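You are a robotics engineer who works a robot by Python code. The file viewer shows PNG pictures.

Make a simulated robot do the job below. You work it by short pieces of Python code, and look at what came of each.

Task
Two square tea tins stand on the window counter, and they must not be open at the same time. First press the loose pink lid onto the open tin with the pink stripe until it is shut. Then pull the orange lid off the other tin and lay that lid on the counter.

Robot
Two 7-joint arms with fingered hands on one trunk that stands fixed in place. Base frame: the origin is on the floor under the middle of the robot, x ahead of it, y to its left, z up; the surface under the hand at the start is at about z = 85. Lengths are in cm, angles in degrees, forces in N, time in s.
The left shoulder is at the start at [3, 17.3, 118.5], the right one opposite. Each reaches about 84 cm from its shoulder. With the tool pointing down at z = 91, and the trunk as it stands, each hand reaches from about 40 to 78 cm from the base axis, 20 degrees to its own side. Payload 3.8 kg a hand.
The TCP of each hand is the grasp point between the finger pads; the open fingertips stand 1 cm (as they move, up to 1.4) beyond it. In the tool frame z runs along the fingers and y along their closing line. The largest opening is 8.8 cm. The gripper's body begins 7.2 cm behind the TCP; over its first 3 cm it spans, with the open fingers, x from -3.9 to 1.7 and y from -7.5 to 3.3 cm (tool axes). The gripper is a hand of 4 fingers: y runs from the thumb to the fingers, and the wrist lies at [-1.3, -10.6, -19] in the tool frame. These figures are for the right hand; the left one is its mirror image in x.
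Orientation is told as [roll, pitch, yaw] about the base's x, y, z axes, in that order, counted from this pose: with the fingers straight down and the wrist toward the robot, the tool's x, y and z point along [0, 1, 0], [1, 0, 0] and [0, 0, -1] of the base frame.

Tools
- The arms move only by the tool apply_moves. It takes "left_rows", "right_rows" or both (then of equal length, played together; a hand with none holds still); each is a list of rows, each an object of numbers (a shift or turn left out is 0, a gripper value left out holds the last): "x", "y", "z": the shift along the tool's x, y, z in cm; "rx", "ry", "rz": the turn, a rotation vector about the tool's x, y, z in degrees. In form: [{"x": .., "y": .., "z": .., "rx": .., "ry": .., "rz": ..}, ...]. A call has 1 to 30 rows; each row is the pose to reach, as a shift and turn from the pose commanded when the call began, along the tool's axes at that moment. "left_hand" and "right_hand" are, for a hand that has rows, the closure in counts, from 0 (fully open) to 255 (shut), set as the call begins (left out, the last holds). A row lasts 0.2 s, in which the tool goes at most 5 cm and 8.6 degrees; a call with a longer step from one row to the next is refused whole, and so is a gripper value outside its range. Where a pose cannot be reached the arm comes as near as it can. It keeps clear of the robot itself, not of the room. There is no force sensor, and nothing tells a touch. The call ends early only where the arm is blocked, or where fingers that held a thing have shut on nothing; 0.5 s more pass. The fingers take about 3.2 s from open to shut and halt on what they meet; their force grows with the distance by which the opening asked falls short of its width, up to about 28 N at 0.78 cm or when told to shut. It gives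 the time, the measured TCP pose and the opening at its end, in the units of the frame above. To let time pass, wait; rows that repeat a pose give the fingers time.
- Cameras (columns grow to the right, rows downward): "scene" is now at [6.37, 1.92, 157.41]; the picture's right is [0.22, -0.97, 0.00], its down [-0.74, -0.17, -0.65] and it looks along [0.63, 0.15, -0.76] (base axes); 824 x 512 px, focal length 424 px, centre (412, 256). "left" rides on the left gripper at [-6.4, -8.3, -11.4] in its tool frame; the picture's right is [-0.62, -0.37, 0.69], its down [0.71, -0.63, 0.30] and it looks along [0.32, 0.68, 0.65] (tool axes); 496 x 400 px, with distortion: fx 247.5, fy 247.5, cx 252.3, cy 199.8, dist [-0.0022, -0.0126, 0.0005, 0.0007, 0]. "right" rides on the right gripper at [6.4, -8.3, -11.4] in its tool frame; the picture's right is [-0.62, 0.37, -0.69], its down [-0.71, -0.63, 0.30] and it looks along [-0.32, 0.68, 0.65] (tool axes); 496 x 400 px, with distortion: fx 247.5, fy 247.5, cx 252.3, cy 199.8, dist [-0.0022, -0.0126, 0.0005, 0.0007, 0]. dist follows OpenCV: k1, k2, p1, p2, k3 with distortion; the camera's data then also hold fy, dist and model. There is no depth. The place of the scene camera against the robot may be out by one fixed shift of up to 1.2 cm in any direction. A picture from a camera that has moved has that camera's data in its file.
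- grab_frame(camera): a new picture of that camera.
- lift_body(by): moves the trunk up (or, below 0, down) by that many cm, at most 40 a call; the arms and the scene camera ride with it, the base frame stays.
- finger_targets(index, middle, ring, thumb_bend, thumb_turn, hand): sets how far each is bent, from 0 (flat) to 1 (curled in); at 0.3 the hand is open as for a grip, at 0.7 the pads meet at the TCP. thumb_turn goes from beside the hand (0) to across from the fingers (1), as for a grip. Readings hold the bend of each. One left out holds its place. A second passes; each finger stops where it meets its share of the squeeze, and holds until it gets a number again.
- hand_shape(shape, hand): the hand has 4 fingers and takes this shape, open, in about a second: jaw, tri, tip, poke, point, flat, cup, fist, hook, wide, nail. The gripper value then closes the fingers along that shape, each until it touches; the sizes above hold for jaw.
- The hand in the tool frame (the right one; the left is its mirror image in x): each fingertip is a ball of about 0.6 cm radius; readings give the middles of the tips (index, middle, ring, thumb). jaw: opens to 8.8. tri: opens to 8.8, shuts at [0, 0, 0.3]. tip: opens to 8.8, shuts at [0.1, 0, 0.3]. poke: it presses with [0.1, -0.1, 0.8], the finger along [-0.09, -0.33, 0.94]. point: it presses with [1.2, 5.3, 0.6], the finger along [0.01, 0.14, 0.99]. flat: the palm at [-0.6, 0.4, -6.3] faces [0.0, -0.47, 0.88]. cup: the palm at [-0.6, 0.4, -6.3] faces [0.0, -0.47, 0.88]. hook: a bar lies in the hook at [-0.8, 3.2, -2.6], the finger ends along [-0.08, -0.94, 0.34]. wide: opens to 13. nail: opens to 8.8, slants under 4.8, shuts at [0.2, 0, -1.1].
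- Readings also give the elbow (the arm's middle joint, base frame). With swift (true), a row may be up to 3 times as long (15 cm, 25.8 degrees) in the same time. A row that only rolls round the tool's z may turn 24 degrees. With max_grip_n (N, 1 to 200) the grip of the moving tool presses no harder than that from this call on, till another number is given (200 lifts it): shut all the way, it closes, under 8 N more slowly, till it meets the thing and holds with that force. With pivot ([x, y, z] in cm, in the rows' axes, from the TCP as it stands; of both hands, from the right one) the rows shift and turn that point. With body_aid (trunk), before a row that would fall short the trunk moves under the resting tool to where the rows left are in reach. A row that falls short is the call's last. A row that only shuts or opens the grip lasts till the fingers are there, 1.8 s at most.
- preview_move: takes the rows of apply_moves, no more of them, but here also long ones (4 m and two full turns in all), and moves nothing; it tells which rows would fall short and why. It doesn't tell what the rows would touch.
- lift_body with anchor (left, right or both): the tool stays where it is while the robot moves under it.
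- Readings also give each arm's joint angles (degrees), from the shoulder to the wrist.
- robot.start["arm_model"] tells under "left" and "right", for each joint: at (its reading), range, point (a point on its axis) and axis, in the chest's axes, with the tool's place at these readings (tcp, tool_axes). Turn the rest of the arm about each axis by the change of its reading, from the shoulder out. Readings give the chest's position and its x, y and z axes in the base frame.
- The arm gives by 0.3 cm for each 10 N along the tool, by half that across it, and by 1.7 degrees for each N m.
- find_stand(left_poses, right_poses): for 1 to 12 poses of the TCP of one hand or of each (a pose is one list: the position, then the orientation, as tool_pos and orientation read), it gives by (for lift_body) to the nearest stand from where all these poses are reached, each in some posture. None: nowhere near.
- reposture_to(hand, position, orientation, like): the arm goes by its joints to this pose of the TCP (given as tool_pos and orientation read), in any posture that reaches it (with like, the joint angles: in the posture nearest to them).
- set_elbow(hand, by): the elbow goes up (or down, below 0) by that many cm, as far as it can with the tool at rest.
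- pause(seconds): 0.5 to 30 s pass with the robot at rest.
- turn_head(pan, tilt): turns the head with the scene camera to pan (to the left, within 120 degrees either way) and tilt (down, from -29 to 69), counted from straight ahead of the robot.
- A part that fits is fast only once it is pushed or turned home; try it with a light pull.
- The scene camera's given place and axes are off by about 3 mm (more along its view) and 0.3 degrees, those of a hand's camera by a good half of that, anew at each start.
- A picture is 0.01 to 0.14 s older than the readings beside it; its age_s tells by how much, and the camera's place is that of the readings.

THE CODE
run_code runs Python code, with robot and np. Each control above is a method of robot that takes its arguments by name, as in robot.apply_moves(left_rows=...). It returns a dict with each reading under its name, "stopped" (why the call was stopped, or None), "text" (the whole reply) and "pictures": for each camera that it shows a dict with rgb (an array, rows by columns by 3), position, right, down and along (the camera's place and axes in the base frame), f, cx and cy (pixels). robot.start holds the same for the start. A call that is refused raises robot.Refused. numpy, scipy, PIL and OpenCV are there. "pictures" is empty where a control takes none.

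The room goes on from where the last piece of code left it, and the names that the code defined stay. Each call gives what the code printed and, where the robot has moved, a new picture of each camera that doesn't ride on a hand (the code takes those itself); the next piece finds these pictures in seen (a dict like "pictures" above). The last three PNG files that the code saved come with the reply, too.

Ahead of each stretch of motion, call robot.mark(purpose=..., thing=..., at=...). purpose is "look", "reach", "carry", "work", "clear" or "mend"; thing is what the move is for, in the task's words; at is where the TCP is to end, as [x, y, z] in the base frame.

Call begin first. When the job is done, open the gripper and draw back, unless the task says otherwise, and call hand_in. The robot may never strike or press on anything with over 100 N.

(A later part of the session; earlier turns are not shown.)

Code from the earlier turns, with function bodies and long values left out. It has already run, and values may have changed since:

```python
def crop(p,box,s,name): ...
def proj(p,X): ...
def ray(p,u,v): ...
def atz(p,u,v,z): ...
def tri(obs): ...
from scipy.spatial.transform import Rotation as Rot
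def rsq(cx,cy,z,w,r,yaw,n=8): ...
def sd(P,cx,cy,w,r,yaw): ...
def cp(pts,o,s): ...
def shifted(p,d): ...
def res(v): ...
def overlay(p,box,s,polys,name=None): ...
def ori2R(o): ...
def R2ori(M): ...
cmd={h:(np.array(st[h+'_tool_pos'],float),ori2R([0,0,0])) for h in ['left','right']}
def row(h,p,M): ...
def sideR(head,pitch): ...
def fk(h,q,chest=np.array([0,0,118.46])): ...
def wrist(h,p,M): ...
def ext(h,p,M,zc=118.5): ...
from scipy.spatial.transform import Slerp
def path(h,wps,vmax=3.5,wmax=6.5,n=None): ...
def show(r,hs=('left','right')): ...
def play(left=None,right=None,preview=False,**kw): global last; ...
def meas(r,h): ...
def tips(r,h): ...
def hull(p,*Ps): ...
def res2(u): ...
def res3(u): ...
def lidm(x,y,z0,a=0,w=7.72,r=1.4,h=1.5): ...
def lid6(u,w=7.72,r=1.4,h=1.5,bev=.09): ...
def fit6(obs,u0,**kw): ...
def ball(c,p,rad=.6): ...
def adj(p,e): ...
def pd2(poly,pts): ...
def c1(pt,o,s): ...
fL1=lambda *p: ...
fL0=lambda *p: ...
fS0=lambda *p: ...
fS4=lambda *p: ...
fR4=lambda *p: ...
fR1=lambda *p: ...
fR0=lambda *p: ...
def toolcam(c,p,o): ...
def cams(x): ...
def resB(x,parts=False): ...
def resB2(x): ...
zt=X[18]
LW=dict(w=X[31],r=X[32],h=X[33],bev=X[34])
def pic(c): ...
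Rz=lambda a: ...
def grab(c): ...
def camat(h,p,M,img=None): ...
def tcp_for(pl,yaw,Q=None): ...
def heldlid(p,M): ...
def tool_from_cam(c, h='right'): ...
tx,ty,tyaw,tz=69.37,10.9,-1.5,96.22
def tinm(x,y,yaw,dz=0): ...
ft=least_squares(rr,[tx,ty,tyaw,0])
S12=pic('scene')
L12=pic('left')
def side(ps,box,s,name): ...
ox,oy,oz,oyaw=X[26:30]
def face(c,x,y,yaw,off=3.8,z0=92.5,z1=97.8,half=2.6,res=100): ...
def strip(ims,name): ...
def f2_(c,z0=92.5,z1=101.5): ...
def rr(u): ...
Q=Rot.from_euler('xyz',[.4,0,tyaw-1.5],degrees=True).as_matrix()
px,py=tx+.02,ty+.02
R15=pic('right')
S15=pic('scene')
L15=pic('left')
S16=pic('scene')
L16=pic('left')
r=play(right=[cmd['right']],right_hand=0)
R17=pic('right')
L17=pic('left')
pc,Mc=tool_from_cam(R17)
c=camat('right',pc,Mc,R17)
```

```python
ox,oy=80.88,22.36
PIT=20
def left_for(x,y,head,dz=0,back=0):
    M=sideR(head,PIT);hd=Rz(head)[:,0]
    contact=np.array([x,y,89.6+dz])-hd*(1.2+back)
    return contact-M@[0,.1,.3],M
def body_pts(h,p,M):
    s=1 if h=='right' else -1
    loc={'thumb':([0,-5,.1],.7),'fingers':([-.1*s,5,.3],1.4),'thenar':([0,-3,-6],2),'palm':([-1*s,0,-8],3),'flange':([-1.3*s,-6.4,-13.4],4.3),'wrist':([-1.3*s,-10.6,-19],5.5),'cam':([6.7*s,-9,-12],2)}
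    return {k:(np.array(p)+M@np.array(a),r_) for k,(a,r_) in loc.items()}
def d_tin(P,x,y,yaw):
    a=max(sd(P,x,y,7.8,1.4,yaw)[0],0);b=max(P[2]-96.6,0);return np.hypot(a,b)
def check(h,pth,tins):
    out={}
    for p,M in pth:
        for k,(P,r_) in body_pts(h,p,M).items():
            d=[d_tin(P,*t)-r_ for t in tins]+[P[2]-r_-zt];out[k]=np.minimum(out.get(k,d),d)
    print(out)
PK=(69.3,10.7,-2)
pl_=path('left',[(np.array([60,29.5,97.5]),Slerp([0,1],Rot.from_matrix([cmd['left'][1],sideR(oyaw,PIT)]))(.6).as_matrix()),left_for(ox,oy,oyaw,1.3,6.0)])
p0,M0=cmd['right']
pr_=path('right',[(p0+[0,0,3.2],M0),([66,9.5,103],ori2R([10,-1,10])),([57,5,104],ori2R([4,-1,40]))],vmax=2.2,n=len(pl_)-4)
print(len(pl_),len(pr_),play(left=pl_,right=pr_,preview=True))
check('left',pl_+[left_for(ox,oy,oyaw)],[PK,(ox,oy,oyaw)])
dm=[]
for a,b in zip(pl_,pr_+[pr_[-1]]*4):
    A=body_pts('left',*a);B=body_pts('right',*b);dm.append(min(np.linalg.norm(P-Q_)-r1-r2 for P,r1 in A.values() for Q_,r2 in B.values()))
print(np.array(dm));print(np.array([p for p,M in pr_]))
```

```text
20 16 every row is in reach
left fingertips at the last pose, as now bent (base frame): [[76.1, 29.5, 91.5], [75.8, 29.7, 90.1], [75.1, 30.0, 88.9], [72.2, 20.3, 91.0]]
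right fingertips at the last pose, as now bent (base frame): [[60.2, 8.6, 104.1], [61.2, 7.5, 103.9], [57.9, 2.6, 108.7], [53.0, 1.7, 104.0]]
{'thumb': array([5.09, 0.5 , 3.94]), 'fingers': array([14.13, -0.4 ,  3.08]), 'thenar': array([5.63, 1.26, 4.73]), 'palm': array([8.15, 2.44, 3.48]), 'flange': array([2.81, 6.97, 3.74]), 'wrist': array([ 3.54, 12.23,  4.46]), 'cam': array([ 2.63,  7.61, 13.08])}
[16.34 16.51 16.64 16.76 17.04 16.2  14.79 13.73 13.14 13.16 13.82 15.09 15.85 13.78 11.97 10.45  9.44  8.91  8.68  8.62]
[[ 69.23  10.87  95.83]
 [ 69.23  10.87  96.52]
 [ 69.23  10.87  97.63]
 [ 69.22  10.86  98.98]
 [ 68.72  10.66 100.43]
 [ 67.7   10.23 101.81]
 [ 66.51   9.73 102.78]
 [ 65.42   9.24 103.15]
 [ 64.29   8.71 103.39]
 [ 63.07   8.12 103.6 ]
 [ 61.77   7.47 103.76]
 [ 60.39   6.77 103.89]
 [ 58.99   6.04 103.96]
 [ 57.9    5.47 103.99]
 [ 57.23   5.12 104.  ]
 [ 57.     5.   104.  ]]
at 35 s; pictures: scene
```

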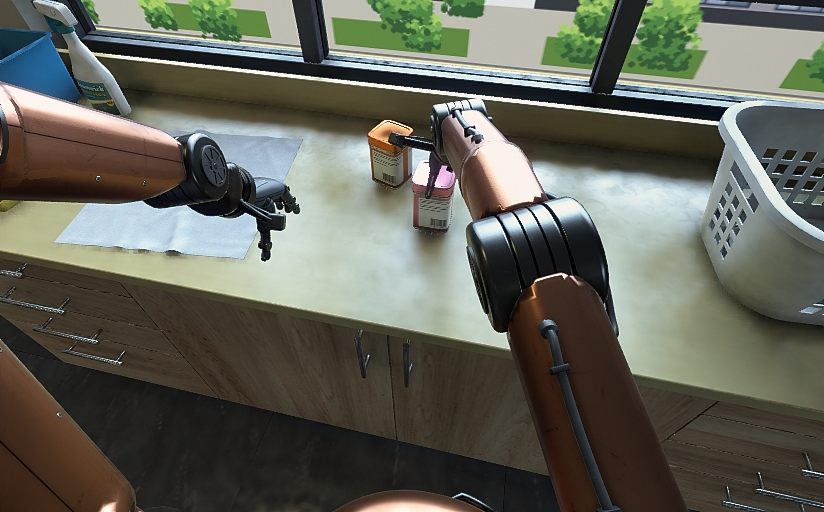

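```python
robot.mark(purpose='reach',thing='tin with the orange lid',at=[float(a) for a in left_for(ox,oy,oyaw)[0]])
r=robot.hand_shape(shape='tri',hand='left')
r=play(left=pl_,right=pr_);r18=r
L18=pic('left');S18=pic('scene');R18=pic('right')
def omodel(x,y,yaw,dz=0): return tinm(x,y,yaw,dz)[1:]+lid6(np.array([x,y,94.85+dz,0,0,yaw]),**LW)[::2]
c=camat('left',*meas(r,'left'),L18)
overlay(c,(120,40,440,360),4,omodel(ox,oy,oyaw)+[ball(t,c) for t in tips(r,'left')],'a.png')
crop(S18,(230,90,560,290),4,'b.png')
crop(R18,(0,0,496,400),2,'c.png')
```

```text
t 40.3 stopped None chest [0.12, -0.04, 108.48]
left cmd [73.87 24.99 91.  ] [-70.     0.    68.69] meas [74.15, 25.02, 91.06] [-69.7, 0.0, 68.7] gap 8.64
   tips [[-0.67, 4.94, 0.22], [0.71, 4.96, 0.26], [2.04, -0.59, -4.7], [0.05, -5.03, 0.12]] bend [0.31, 0.3, 0.95, 0.3, 0.97] q [34.8, 71.6, 42.5, 80.9, 10.4, -51.8, 12.4] elbow [30.34, 34.99, 110.19]
right cmd [ 57.   5. 104.] [ 4. -1. 40.] meas [56.84, 4.85, 104.09] [4.1, -1.2, 40.2] gap 8.26
   tips [[0.66, 5.03, 0.16], [-0.79, 4.9, 0.3], [-2.06, -0.6, -4.73], [0.0, -4.97, 0.03]] bend [0.3, 0.3, 0.95, 0.35, 0.97] q [-22.6, 39.8, -3.9, 83.8, 3.7, 29.0, -26.1] elbow [24.46, -16.69, 132.84]
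at 40 s; pictures: scene, a.png, b.png, c.png
```

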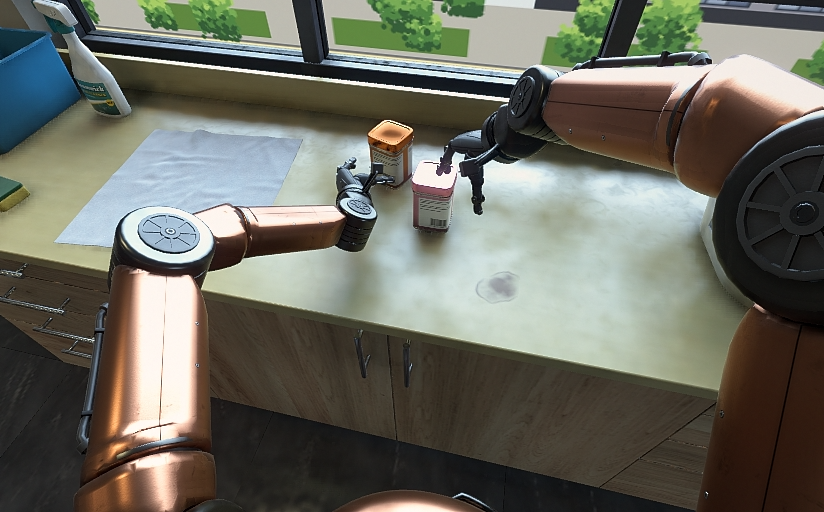

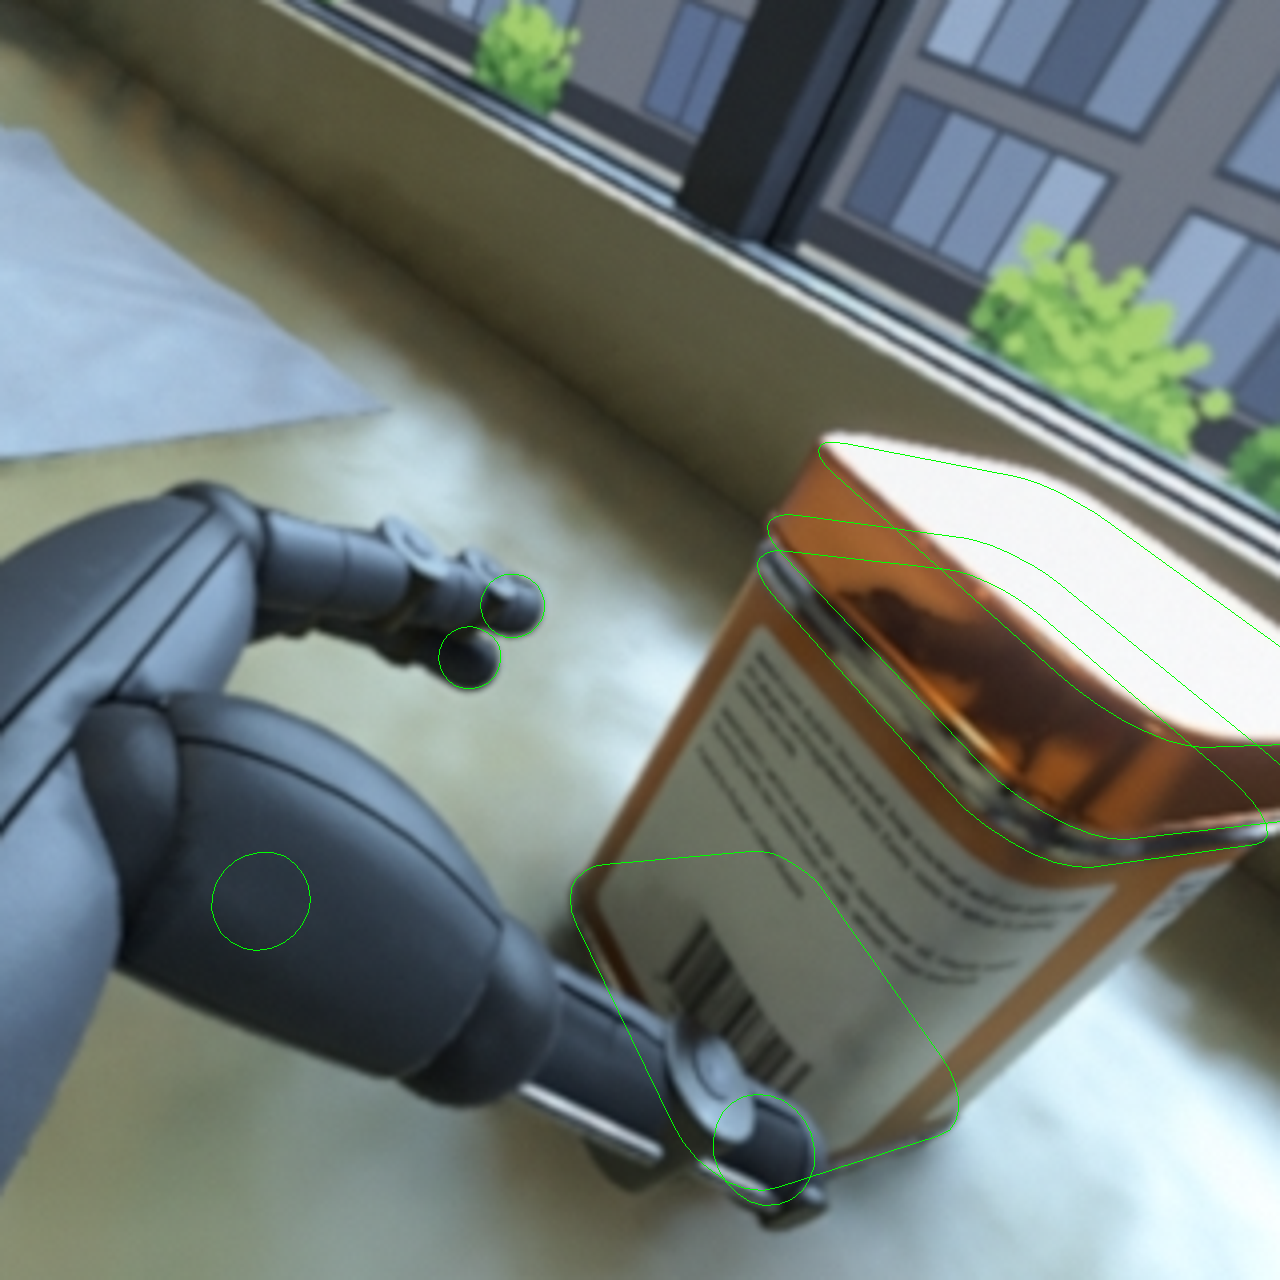

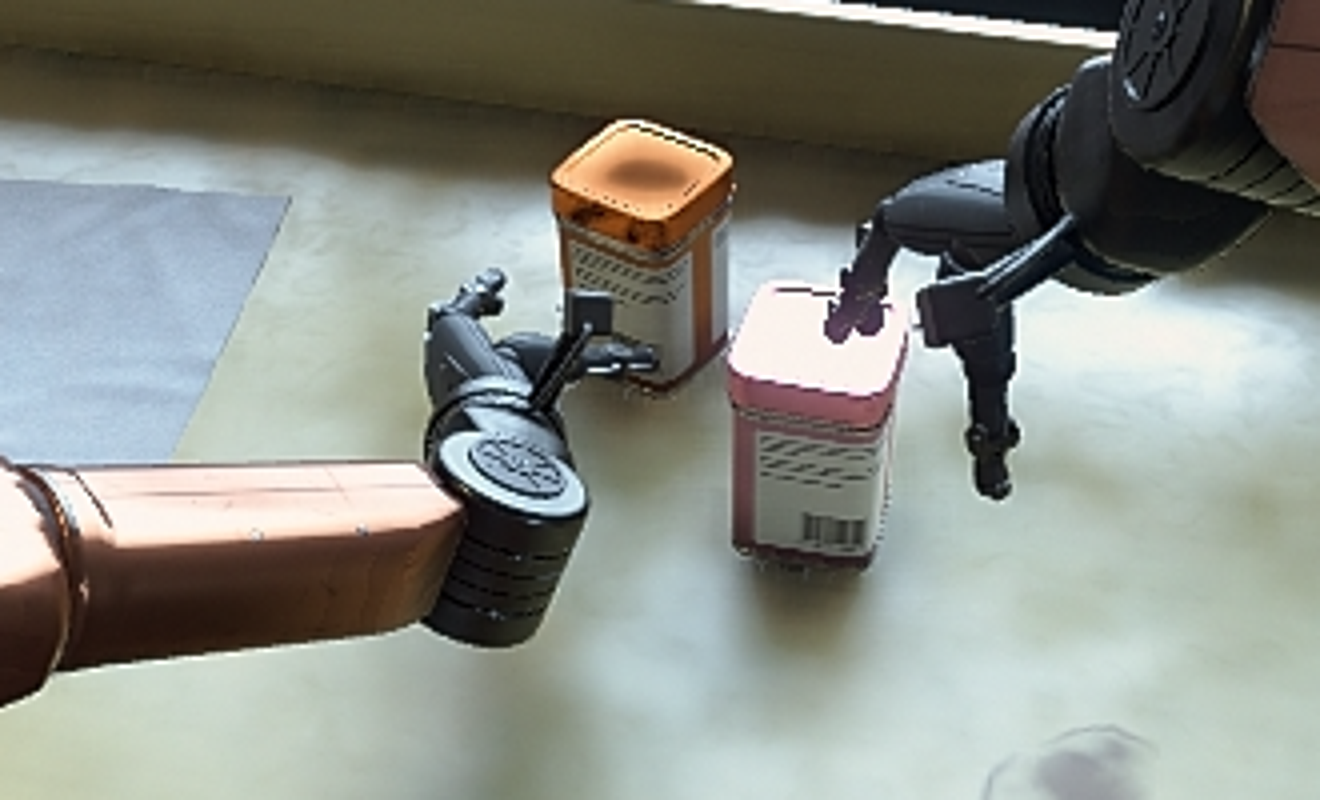

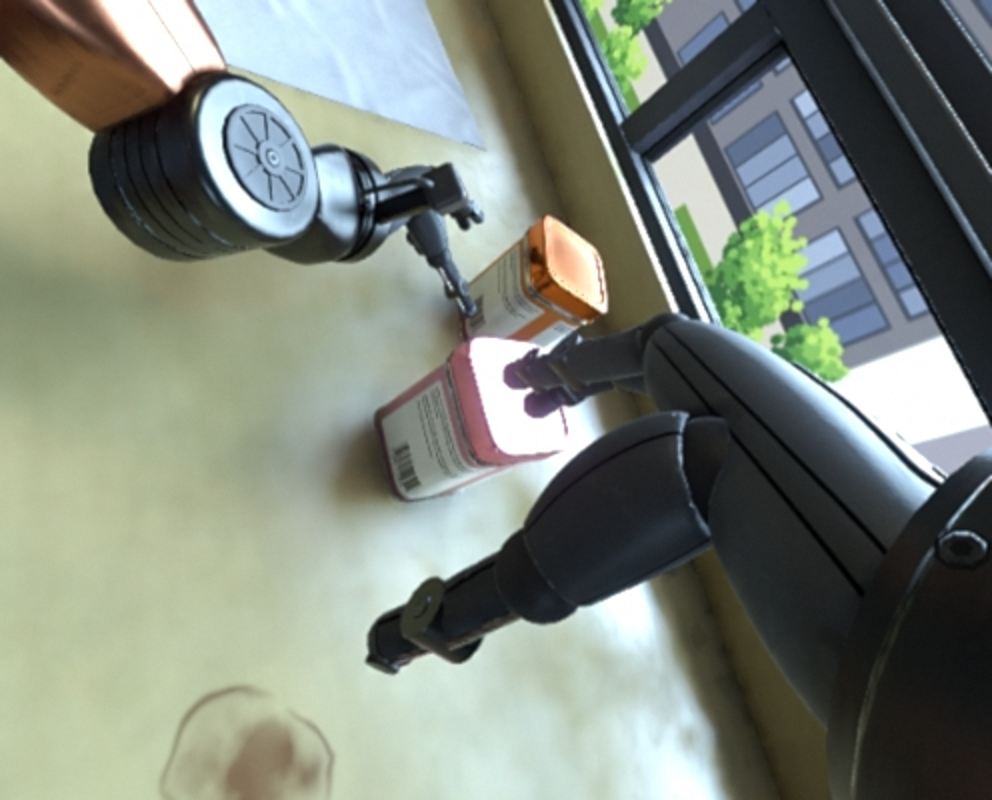

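```python
pm,Mm=meas(r18,'left');cL=camat('left',pm,Mm)
th=[]
for nm,a,b in [('tip',(471/2,313/2),(120+768/4,40+1155/4)),('IP',(458/2,291/2),(120+675/4,40+1110/4)),('MCP',(437/2,258/2),(120+480/4,40+1015/4)),('base',(424/2,230/2),(120+290/4,40+870/4))]:
    P,e=tri([(R18,*a),(cL,*b)]);th.append(Mm.T@(P-pm));print(nm,th[-1],e)
overlay(S18,(325,145,415,205),12,[(pm+Mm@t)[None] for t in th]+[t[None] for t in tips(r18,'left')],'a.png')
p,M=left_for(ox,oy,oyaw)
for t in th: print(sd(p+M@t,ox,oy,7.35,1.4,oyaw))
strip([face(R18,69.3,10.7,-2),face(R18,ox,oy,oyaw),face(S18,69.3,10.7,-2),face(S18,ox,oy,oyaw)],'b.png')
```

```text
tip [ 0.53 -4.81  1.24] [array([-0.8,  0.1]), array([ 1.9, -1.4])]
IP [ 0.08 -4.5  -1.19] [array([-0.2,  0. ]), array([ 0.4, -0.3])]
MCP [-0.   -3.54 -4.03] [array([0.4, 0.1]), array([-1.3,  0.5])]
base [ 0.6  -1.39 -5.27] [array([-0.5, -0.4]), array([2.1, 0.4])]
[1.24]
[0.95]
[1.89]
[2.96]
at 40 s; pictures: a.png, b.png
```

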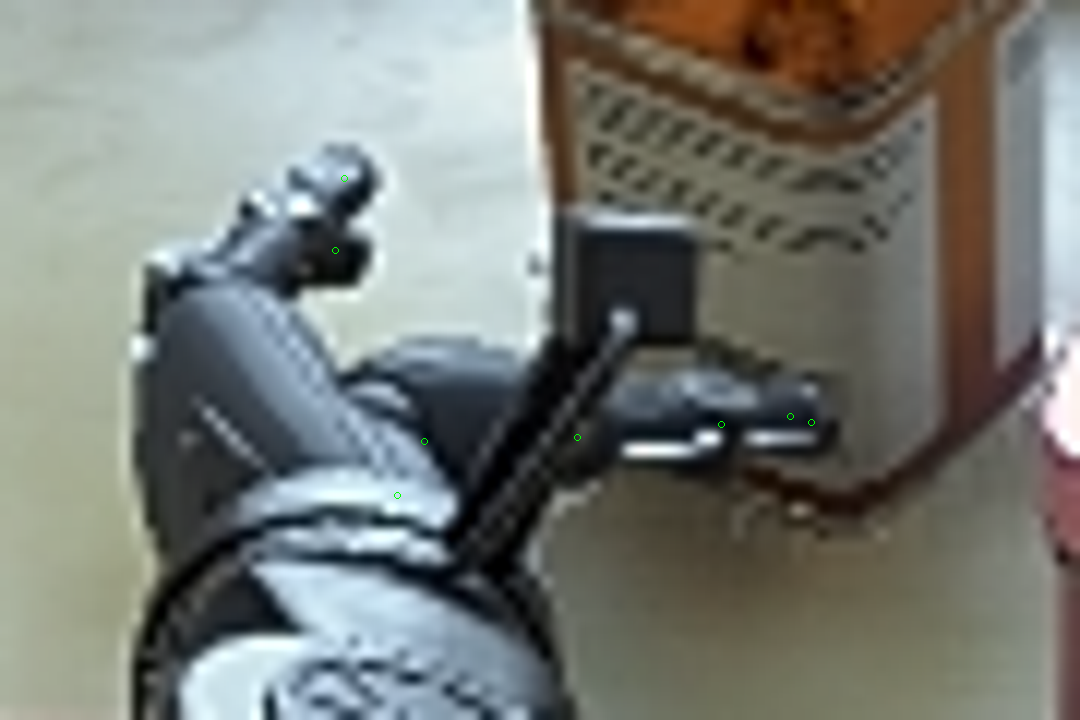

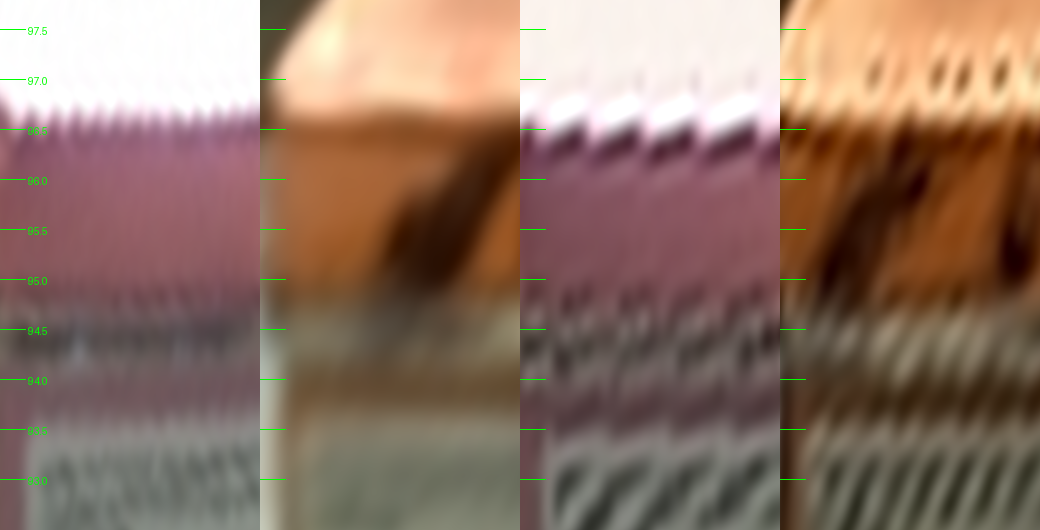

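```python
LOFF=np.array([-.2,-.03,-.05])
_lf=left_for
def left_for(*a,**k):
    p,M=_lf(*a,**k);return p+LOFF,M
r=play(left=path('left',[left_for(ox,oy,oyaw)],vmax=1.8))
L19a=pic('left');ra=r
r=play(left=[cmd['left']],left_hand=255,max_grip_n=15);r19=r
L19=pic('left');S19=pic('scene');R19=pic('right')
c=camat('left',*meas(ra,'left'),L19a)
overlay(c,(160,90,480,380),3,omodel(ox,oy,oyaw)+[ball(t,c) for t in tips(ra,'left')],'a.png')
c=camat('left',*meas(r,'left'),L19)
overlay(c,(160,90,480,380),3,omodel(ox,oy,oyaw)+[ball(t,c) for t in tips(r,'left')],'b.png')
crop(R19,(120,60,330,220),5,'c.png')
print((tips(r,'left')-[ox,oy,0])@Rz(oyaw))
```

```text
t 42.5 stopped None chest [0.12, -0.03, 108.47]
left cmd [79.26 22.78 89.65] [-70.     0.    68.69] meas [79.36, 22.82, 89.69] [-69.7, -0.1, 68.6] gap 8.64
   tips [[-0.67, 4.94, 0.22], [0.71, 4.96, 0.26], [2.04, -0.59, -4.7], [0.05, -5.03, 0.12]] bend [0.31, 0.3, 0.95, 0.3, 0.97] q [25.9, 79.8, 41.0, 60.6, 13.6, -43.8, 8.7] elbow [33.33, 29.48, 107.13]
t 44.0 stopped None chest [0.12, -0.03, 108.47]
left cmd [79.26 22.78 89.65] [-70.     0.    68.69] meas [79.36, 22.79, 89.69] [-69.7, -0.1, 68.6] gap 6.9
   tips [[-0.67, 3.98, 0.34], [0.71, 4.01, 0.25], [2.11, -0.6, -4.97], [0.01, -3.96, 0.28]] bend [0.39, 0.39, 0.98, 0.4, 0.98] q [25.9, 79.8, 41.0, 60.6, 13.6, -43.9, 8.7] elbow [33.33, 29.48, 107.13]
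[[-1.01  3.83 90.21]
 [-1.58  3.86 88.94]
 [-6.97 -0.74 89.43]
 [-1.32 -4.11 89.58]]
at 44 s; pictures: scene, a.png, b.png, c.png
```

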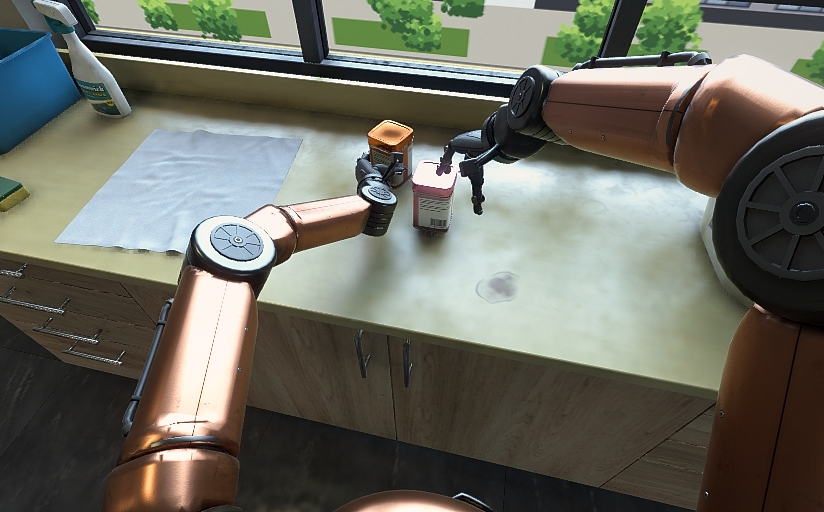

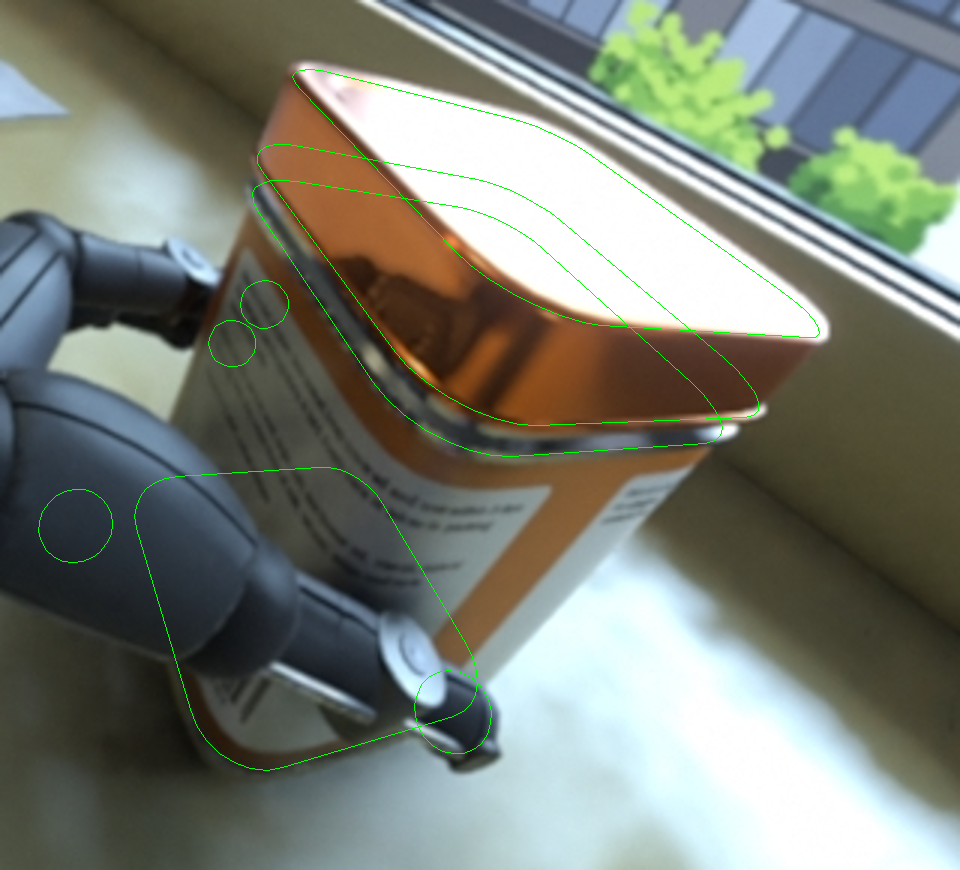

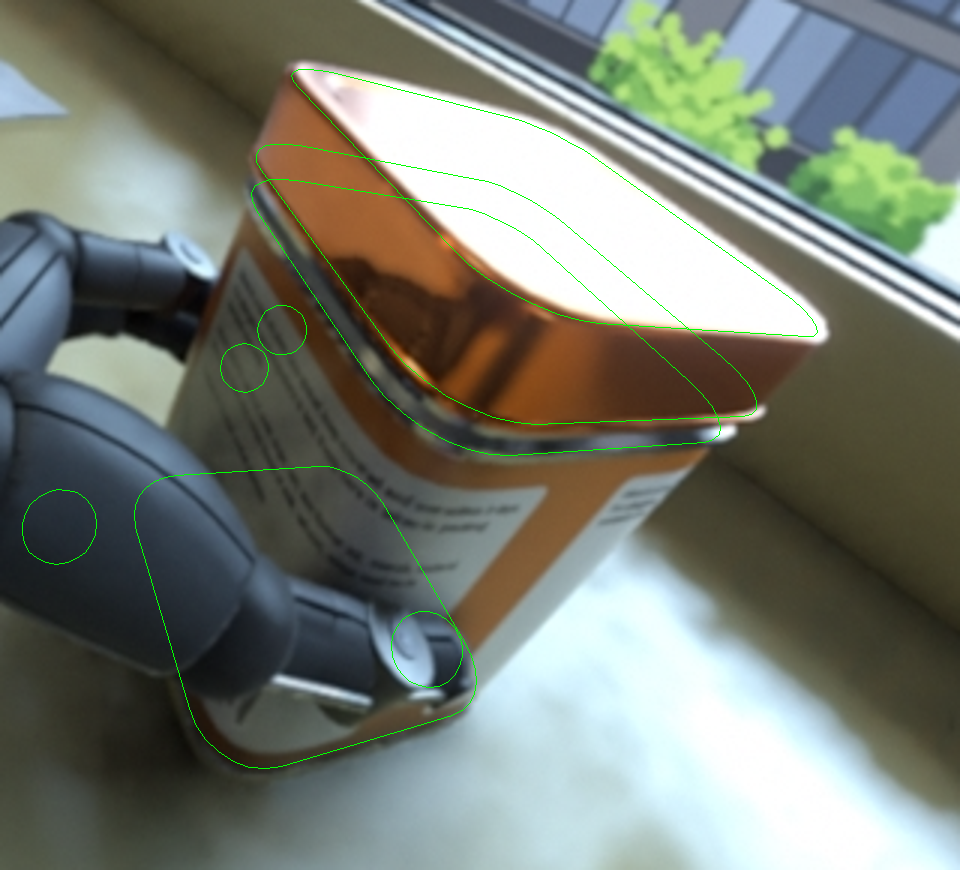

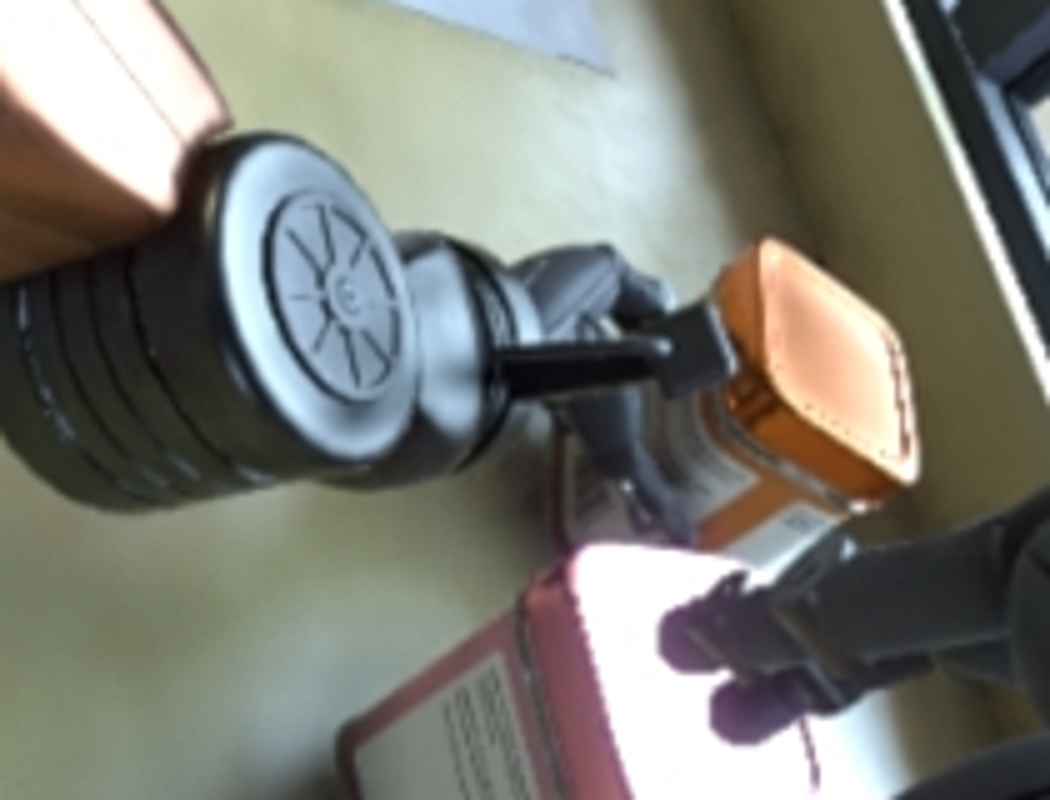

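```python
WX,WY,WH=59.5,20.5,-38
pl_=path('left',[left_for(ox-.5,oy+.2,oyaw,1.4),left_for(70,24,-27,2.0),left_for(WX+1,WY+.5,WH+1,1.5),left_for(WX,WY,WH,0.0)],vmax=2.4)
check('left',pl_,[PK]);print(len(pl_),play(left=pl_,preview=True))
MR=ori2R([3,-1,WH+90])
A=body_pts('left',*pl_[-1]);B=body_pts('right',[WX,WY,95.8],MR)
print(sorted([(round(np.linalg.norm(P-Q_)-r1-r2,1),a,b) for a,(P,r1) in A.items() for b,(Q_,r2) in B.items()])[:5],ext('right',[WX,WY,99],MR,108.5))
check('right',[(np.array([WX,WY,95.8]),MR)],[PK])
robot.mark(purpose='carry',thing='tin with the orange lid',at=[float(a) for a in pl_[-1][0]])
r=play(left=pl_);r20=r
L20=pic('left');S20=pic('scene');R20=pic('right')
c=camat('left',*meas(r19,'left'),L20)
overlay(c,(160,90,480,380),3,omodel(ox,oy,oyaw),'a.png')
overlay(R20,(40,40,340,280),4,omodel(WX,WY,WH),'b.png');
```

```text
{'thumb': array([4.17, 3.89]), 'fingers': array([10.24,  3.03]), 'thenar': array([5.61, 4.68]), 'palm': array([8.16, 3.43]), 'flange': array([2.89, 3.69]), 'wrist': array([3.78, 4.41]), 'cam': array([ 2.91, 13.03])}
14 every row is in reach
left fingertips at the last pose, as now bent (base frame): [[61.0, 24.2, 90.3], [60.7, 24.5, 89.0], [53.5, 24.2, 89.5], [55.9, 18.0, 89.6]]
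[(np.float64(3.5), 'fingers', 'fingers'), (np.float64(4.8), 'thumb', 'thumb'), (np.float64(5.1), 'cam', 'cam'), (np.float64(5.7), 'thenar', 'thumb'), (np.float64(7.3), 'palm', 'fingers')] 59.30314429958557
{'thumb': array([8.87, 9.89]), 'fingers': array([9.09, 9.16]), 'thenar': array([ 8.14, 14.71]), 'palm': array([ 7.35, 15.71]), 'flange': array([10.75, 19.68]), 'wrist': array([15.42, 23.99]), 'cam': array([18.3 , 20.95])}
t 47.1 stopped None chest [0.01, -0.02, 108.5]
left cmd [58.07 21.3  89.65] [-70.   0.  52.] meas [58.05, 21.2, 89.77] [-70.0, 0.1, 52.1] gap 6.84
   tips [[-0.67, 3.98, 0.34], [0.71, 4.01, 0.25], [2.14, -0.39, -5.51], [-0.02, -4.11, 0.3]] bend [0.39, 0.39, 1.0, 0.4, 0.98] q [54.9, 62.1, 43.9, 119.7, -11.1, -57.2, 19.8] elbow [21.76, 43.36, 112.79]
at 47 s; pictures: scene, a.png, b.png
```

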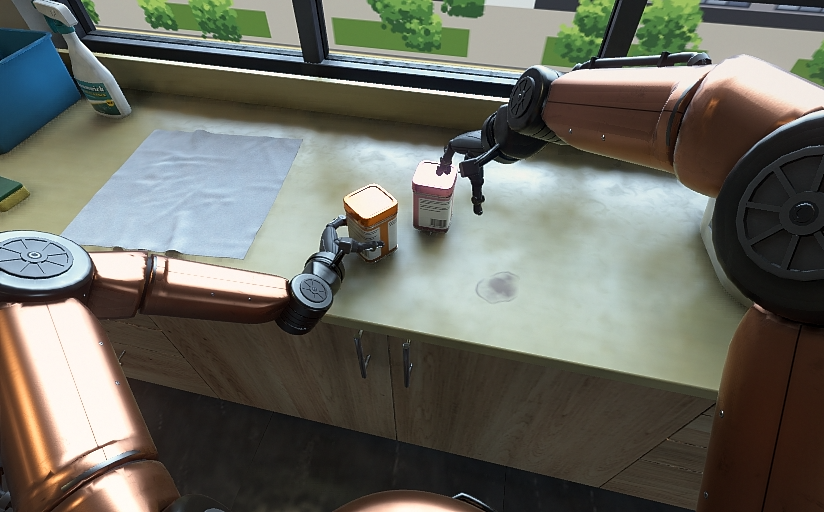

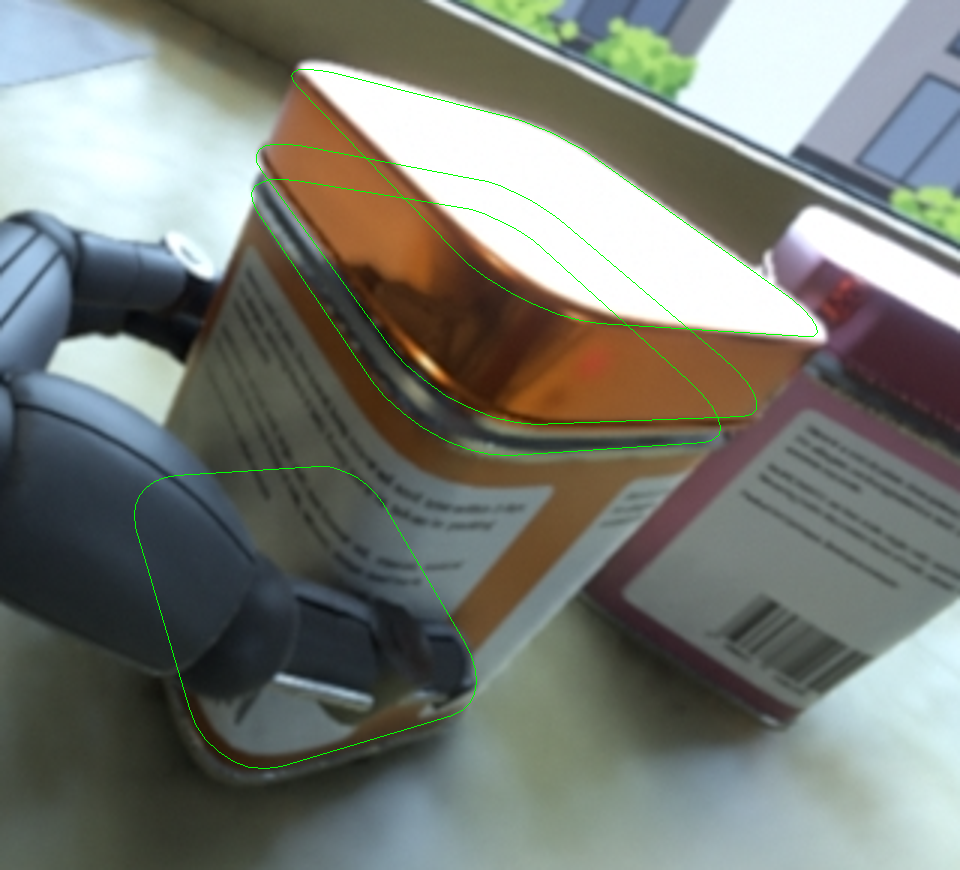

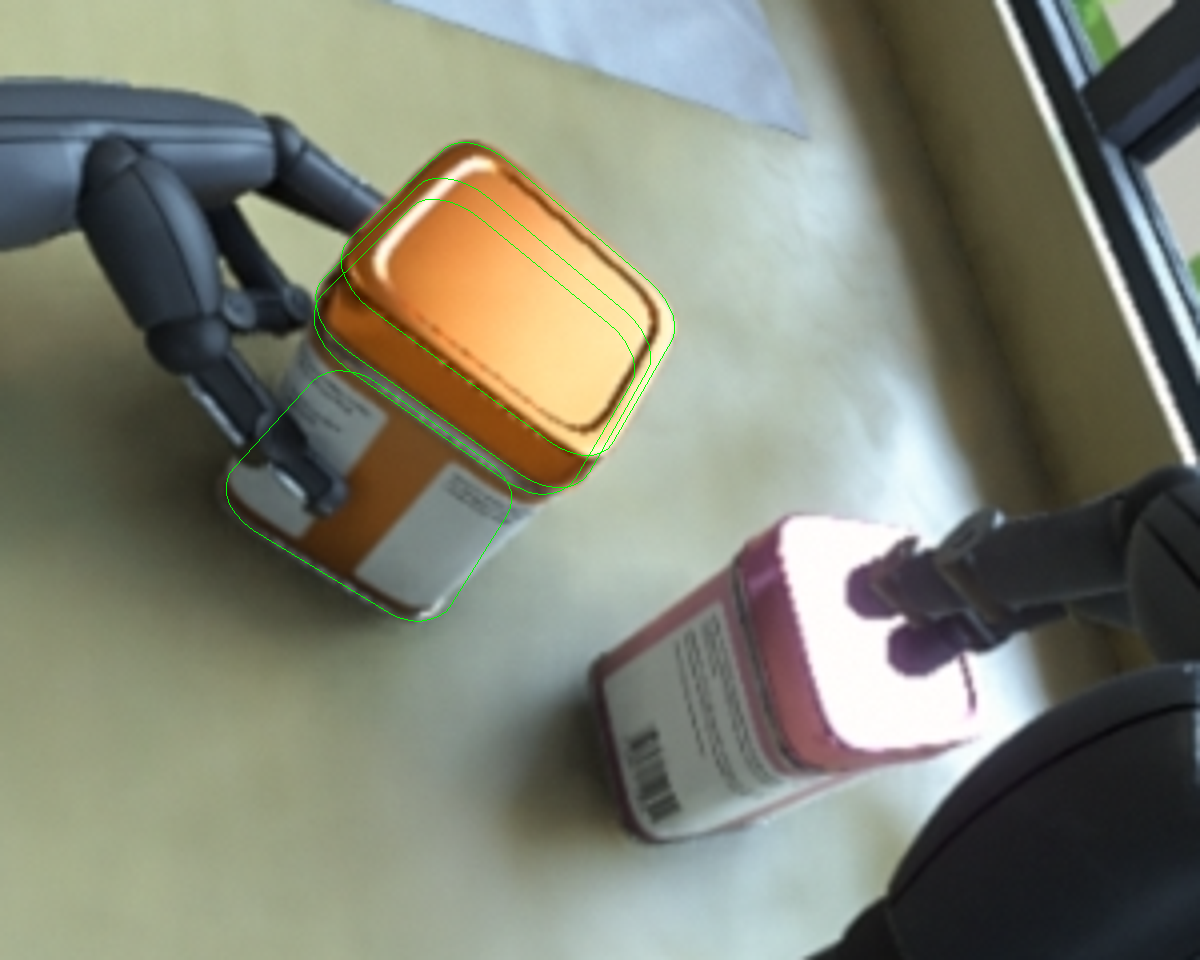

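```python
MR=ori2R([2,-.5,WH+90]);ROFF=np.array([.14,.12,-.12])
pO=np.array([WX,WY,95.7])+Rz(WH+90)@[-.1,.05,0]
robot.mark(purpose='reach',thing='orange lid',at=[float(a) for a in pO])
pr_=path('right',[([59,17.5,102],ori2R([2.5,-.6,50])),(pO+ROFF+[0,0,3.2],MR)],vmax=3)
print(play(right=pr_,preview=True))
r=play(right=pr_);r21=r
R21=pic('right');L21=pic('left')
pc,Mc=tool_from_cam(R21);print(pc,R2ori(Mc))
c=camat('right',*meas(r,'right'),R21)
overlay(c,(120,130,350,370),5,omodel(WX,WY,WH)[2:],'a.png')
crop(R21,(120,130,350,370),5,'b.png')
overlay(L21,(200,0,496,300),4,omodel(WX,WY,WH)[2:]+[ball(t,L21) for t in tips(r,'right')],'c.png');
```

```text
every row is in reach
right fingertips at the last pose, as now bent (base frame): [[61.9, 24.8, 98.9], [63.1, 23.9, 98.8], [60.8, 18.5, 103.6], [56.3, 16.5, 98.9]]
t 49.2 stopped None chest [0.02, 0.0, 108.5]
right cmd [59.54 20.57 98.78] [ 2.  -0.5 52. ] meas [59.31, 20.5, 99.1] [2.2, -0.7, 51.9] gap 8.26
   tips [[0.66, 5.03, 0.16], [-0.79, 4.9, 0.3], [-2.06, -0.6, -4.73], [0.0, -4.97, 0.03]] bend [0.3, 0.3, 0.95, 0.35, 0.97] q [-30.5, 66.5, -1.1, 50.6, 1.0, 38.9, -25.3] elbow [29.95, -5.96, 122.78]
[59.41 20.36 99.05] [ 2.2  -0.6  51.66]
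at 49 s; pictures: scene, a.png, b.png, c.png
```

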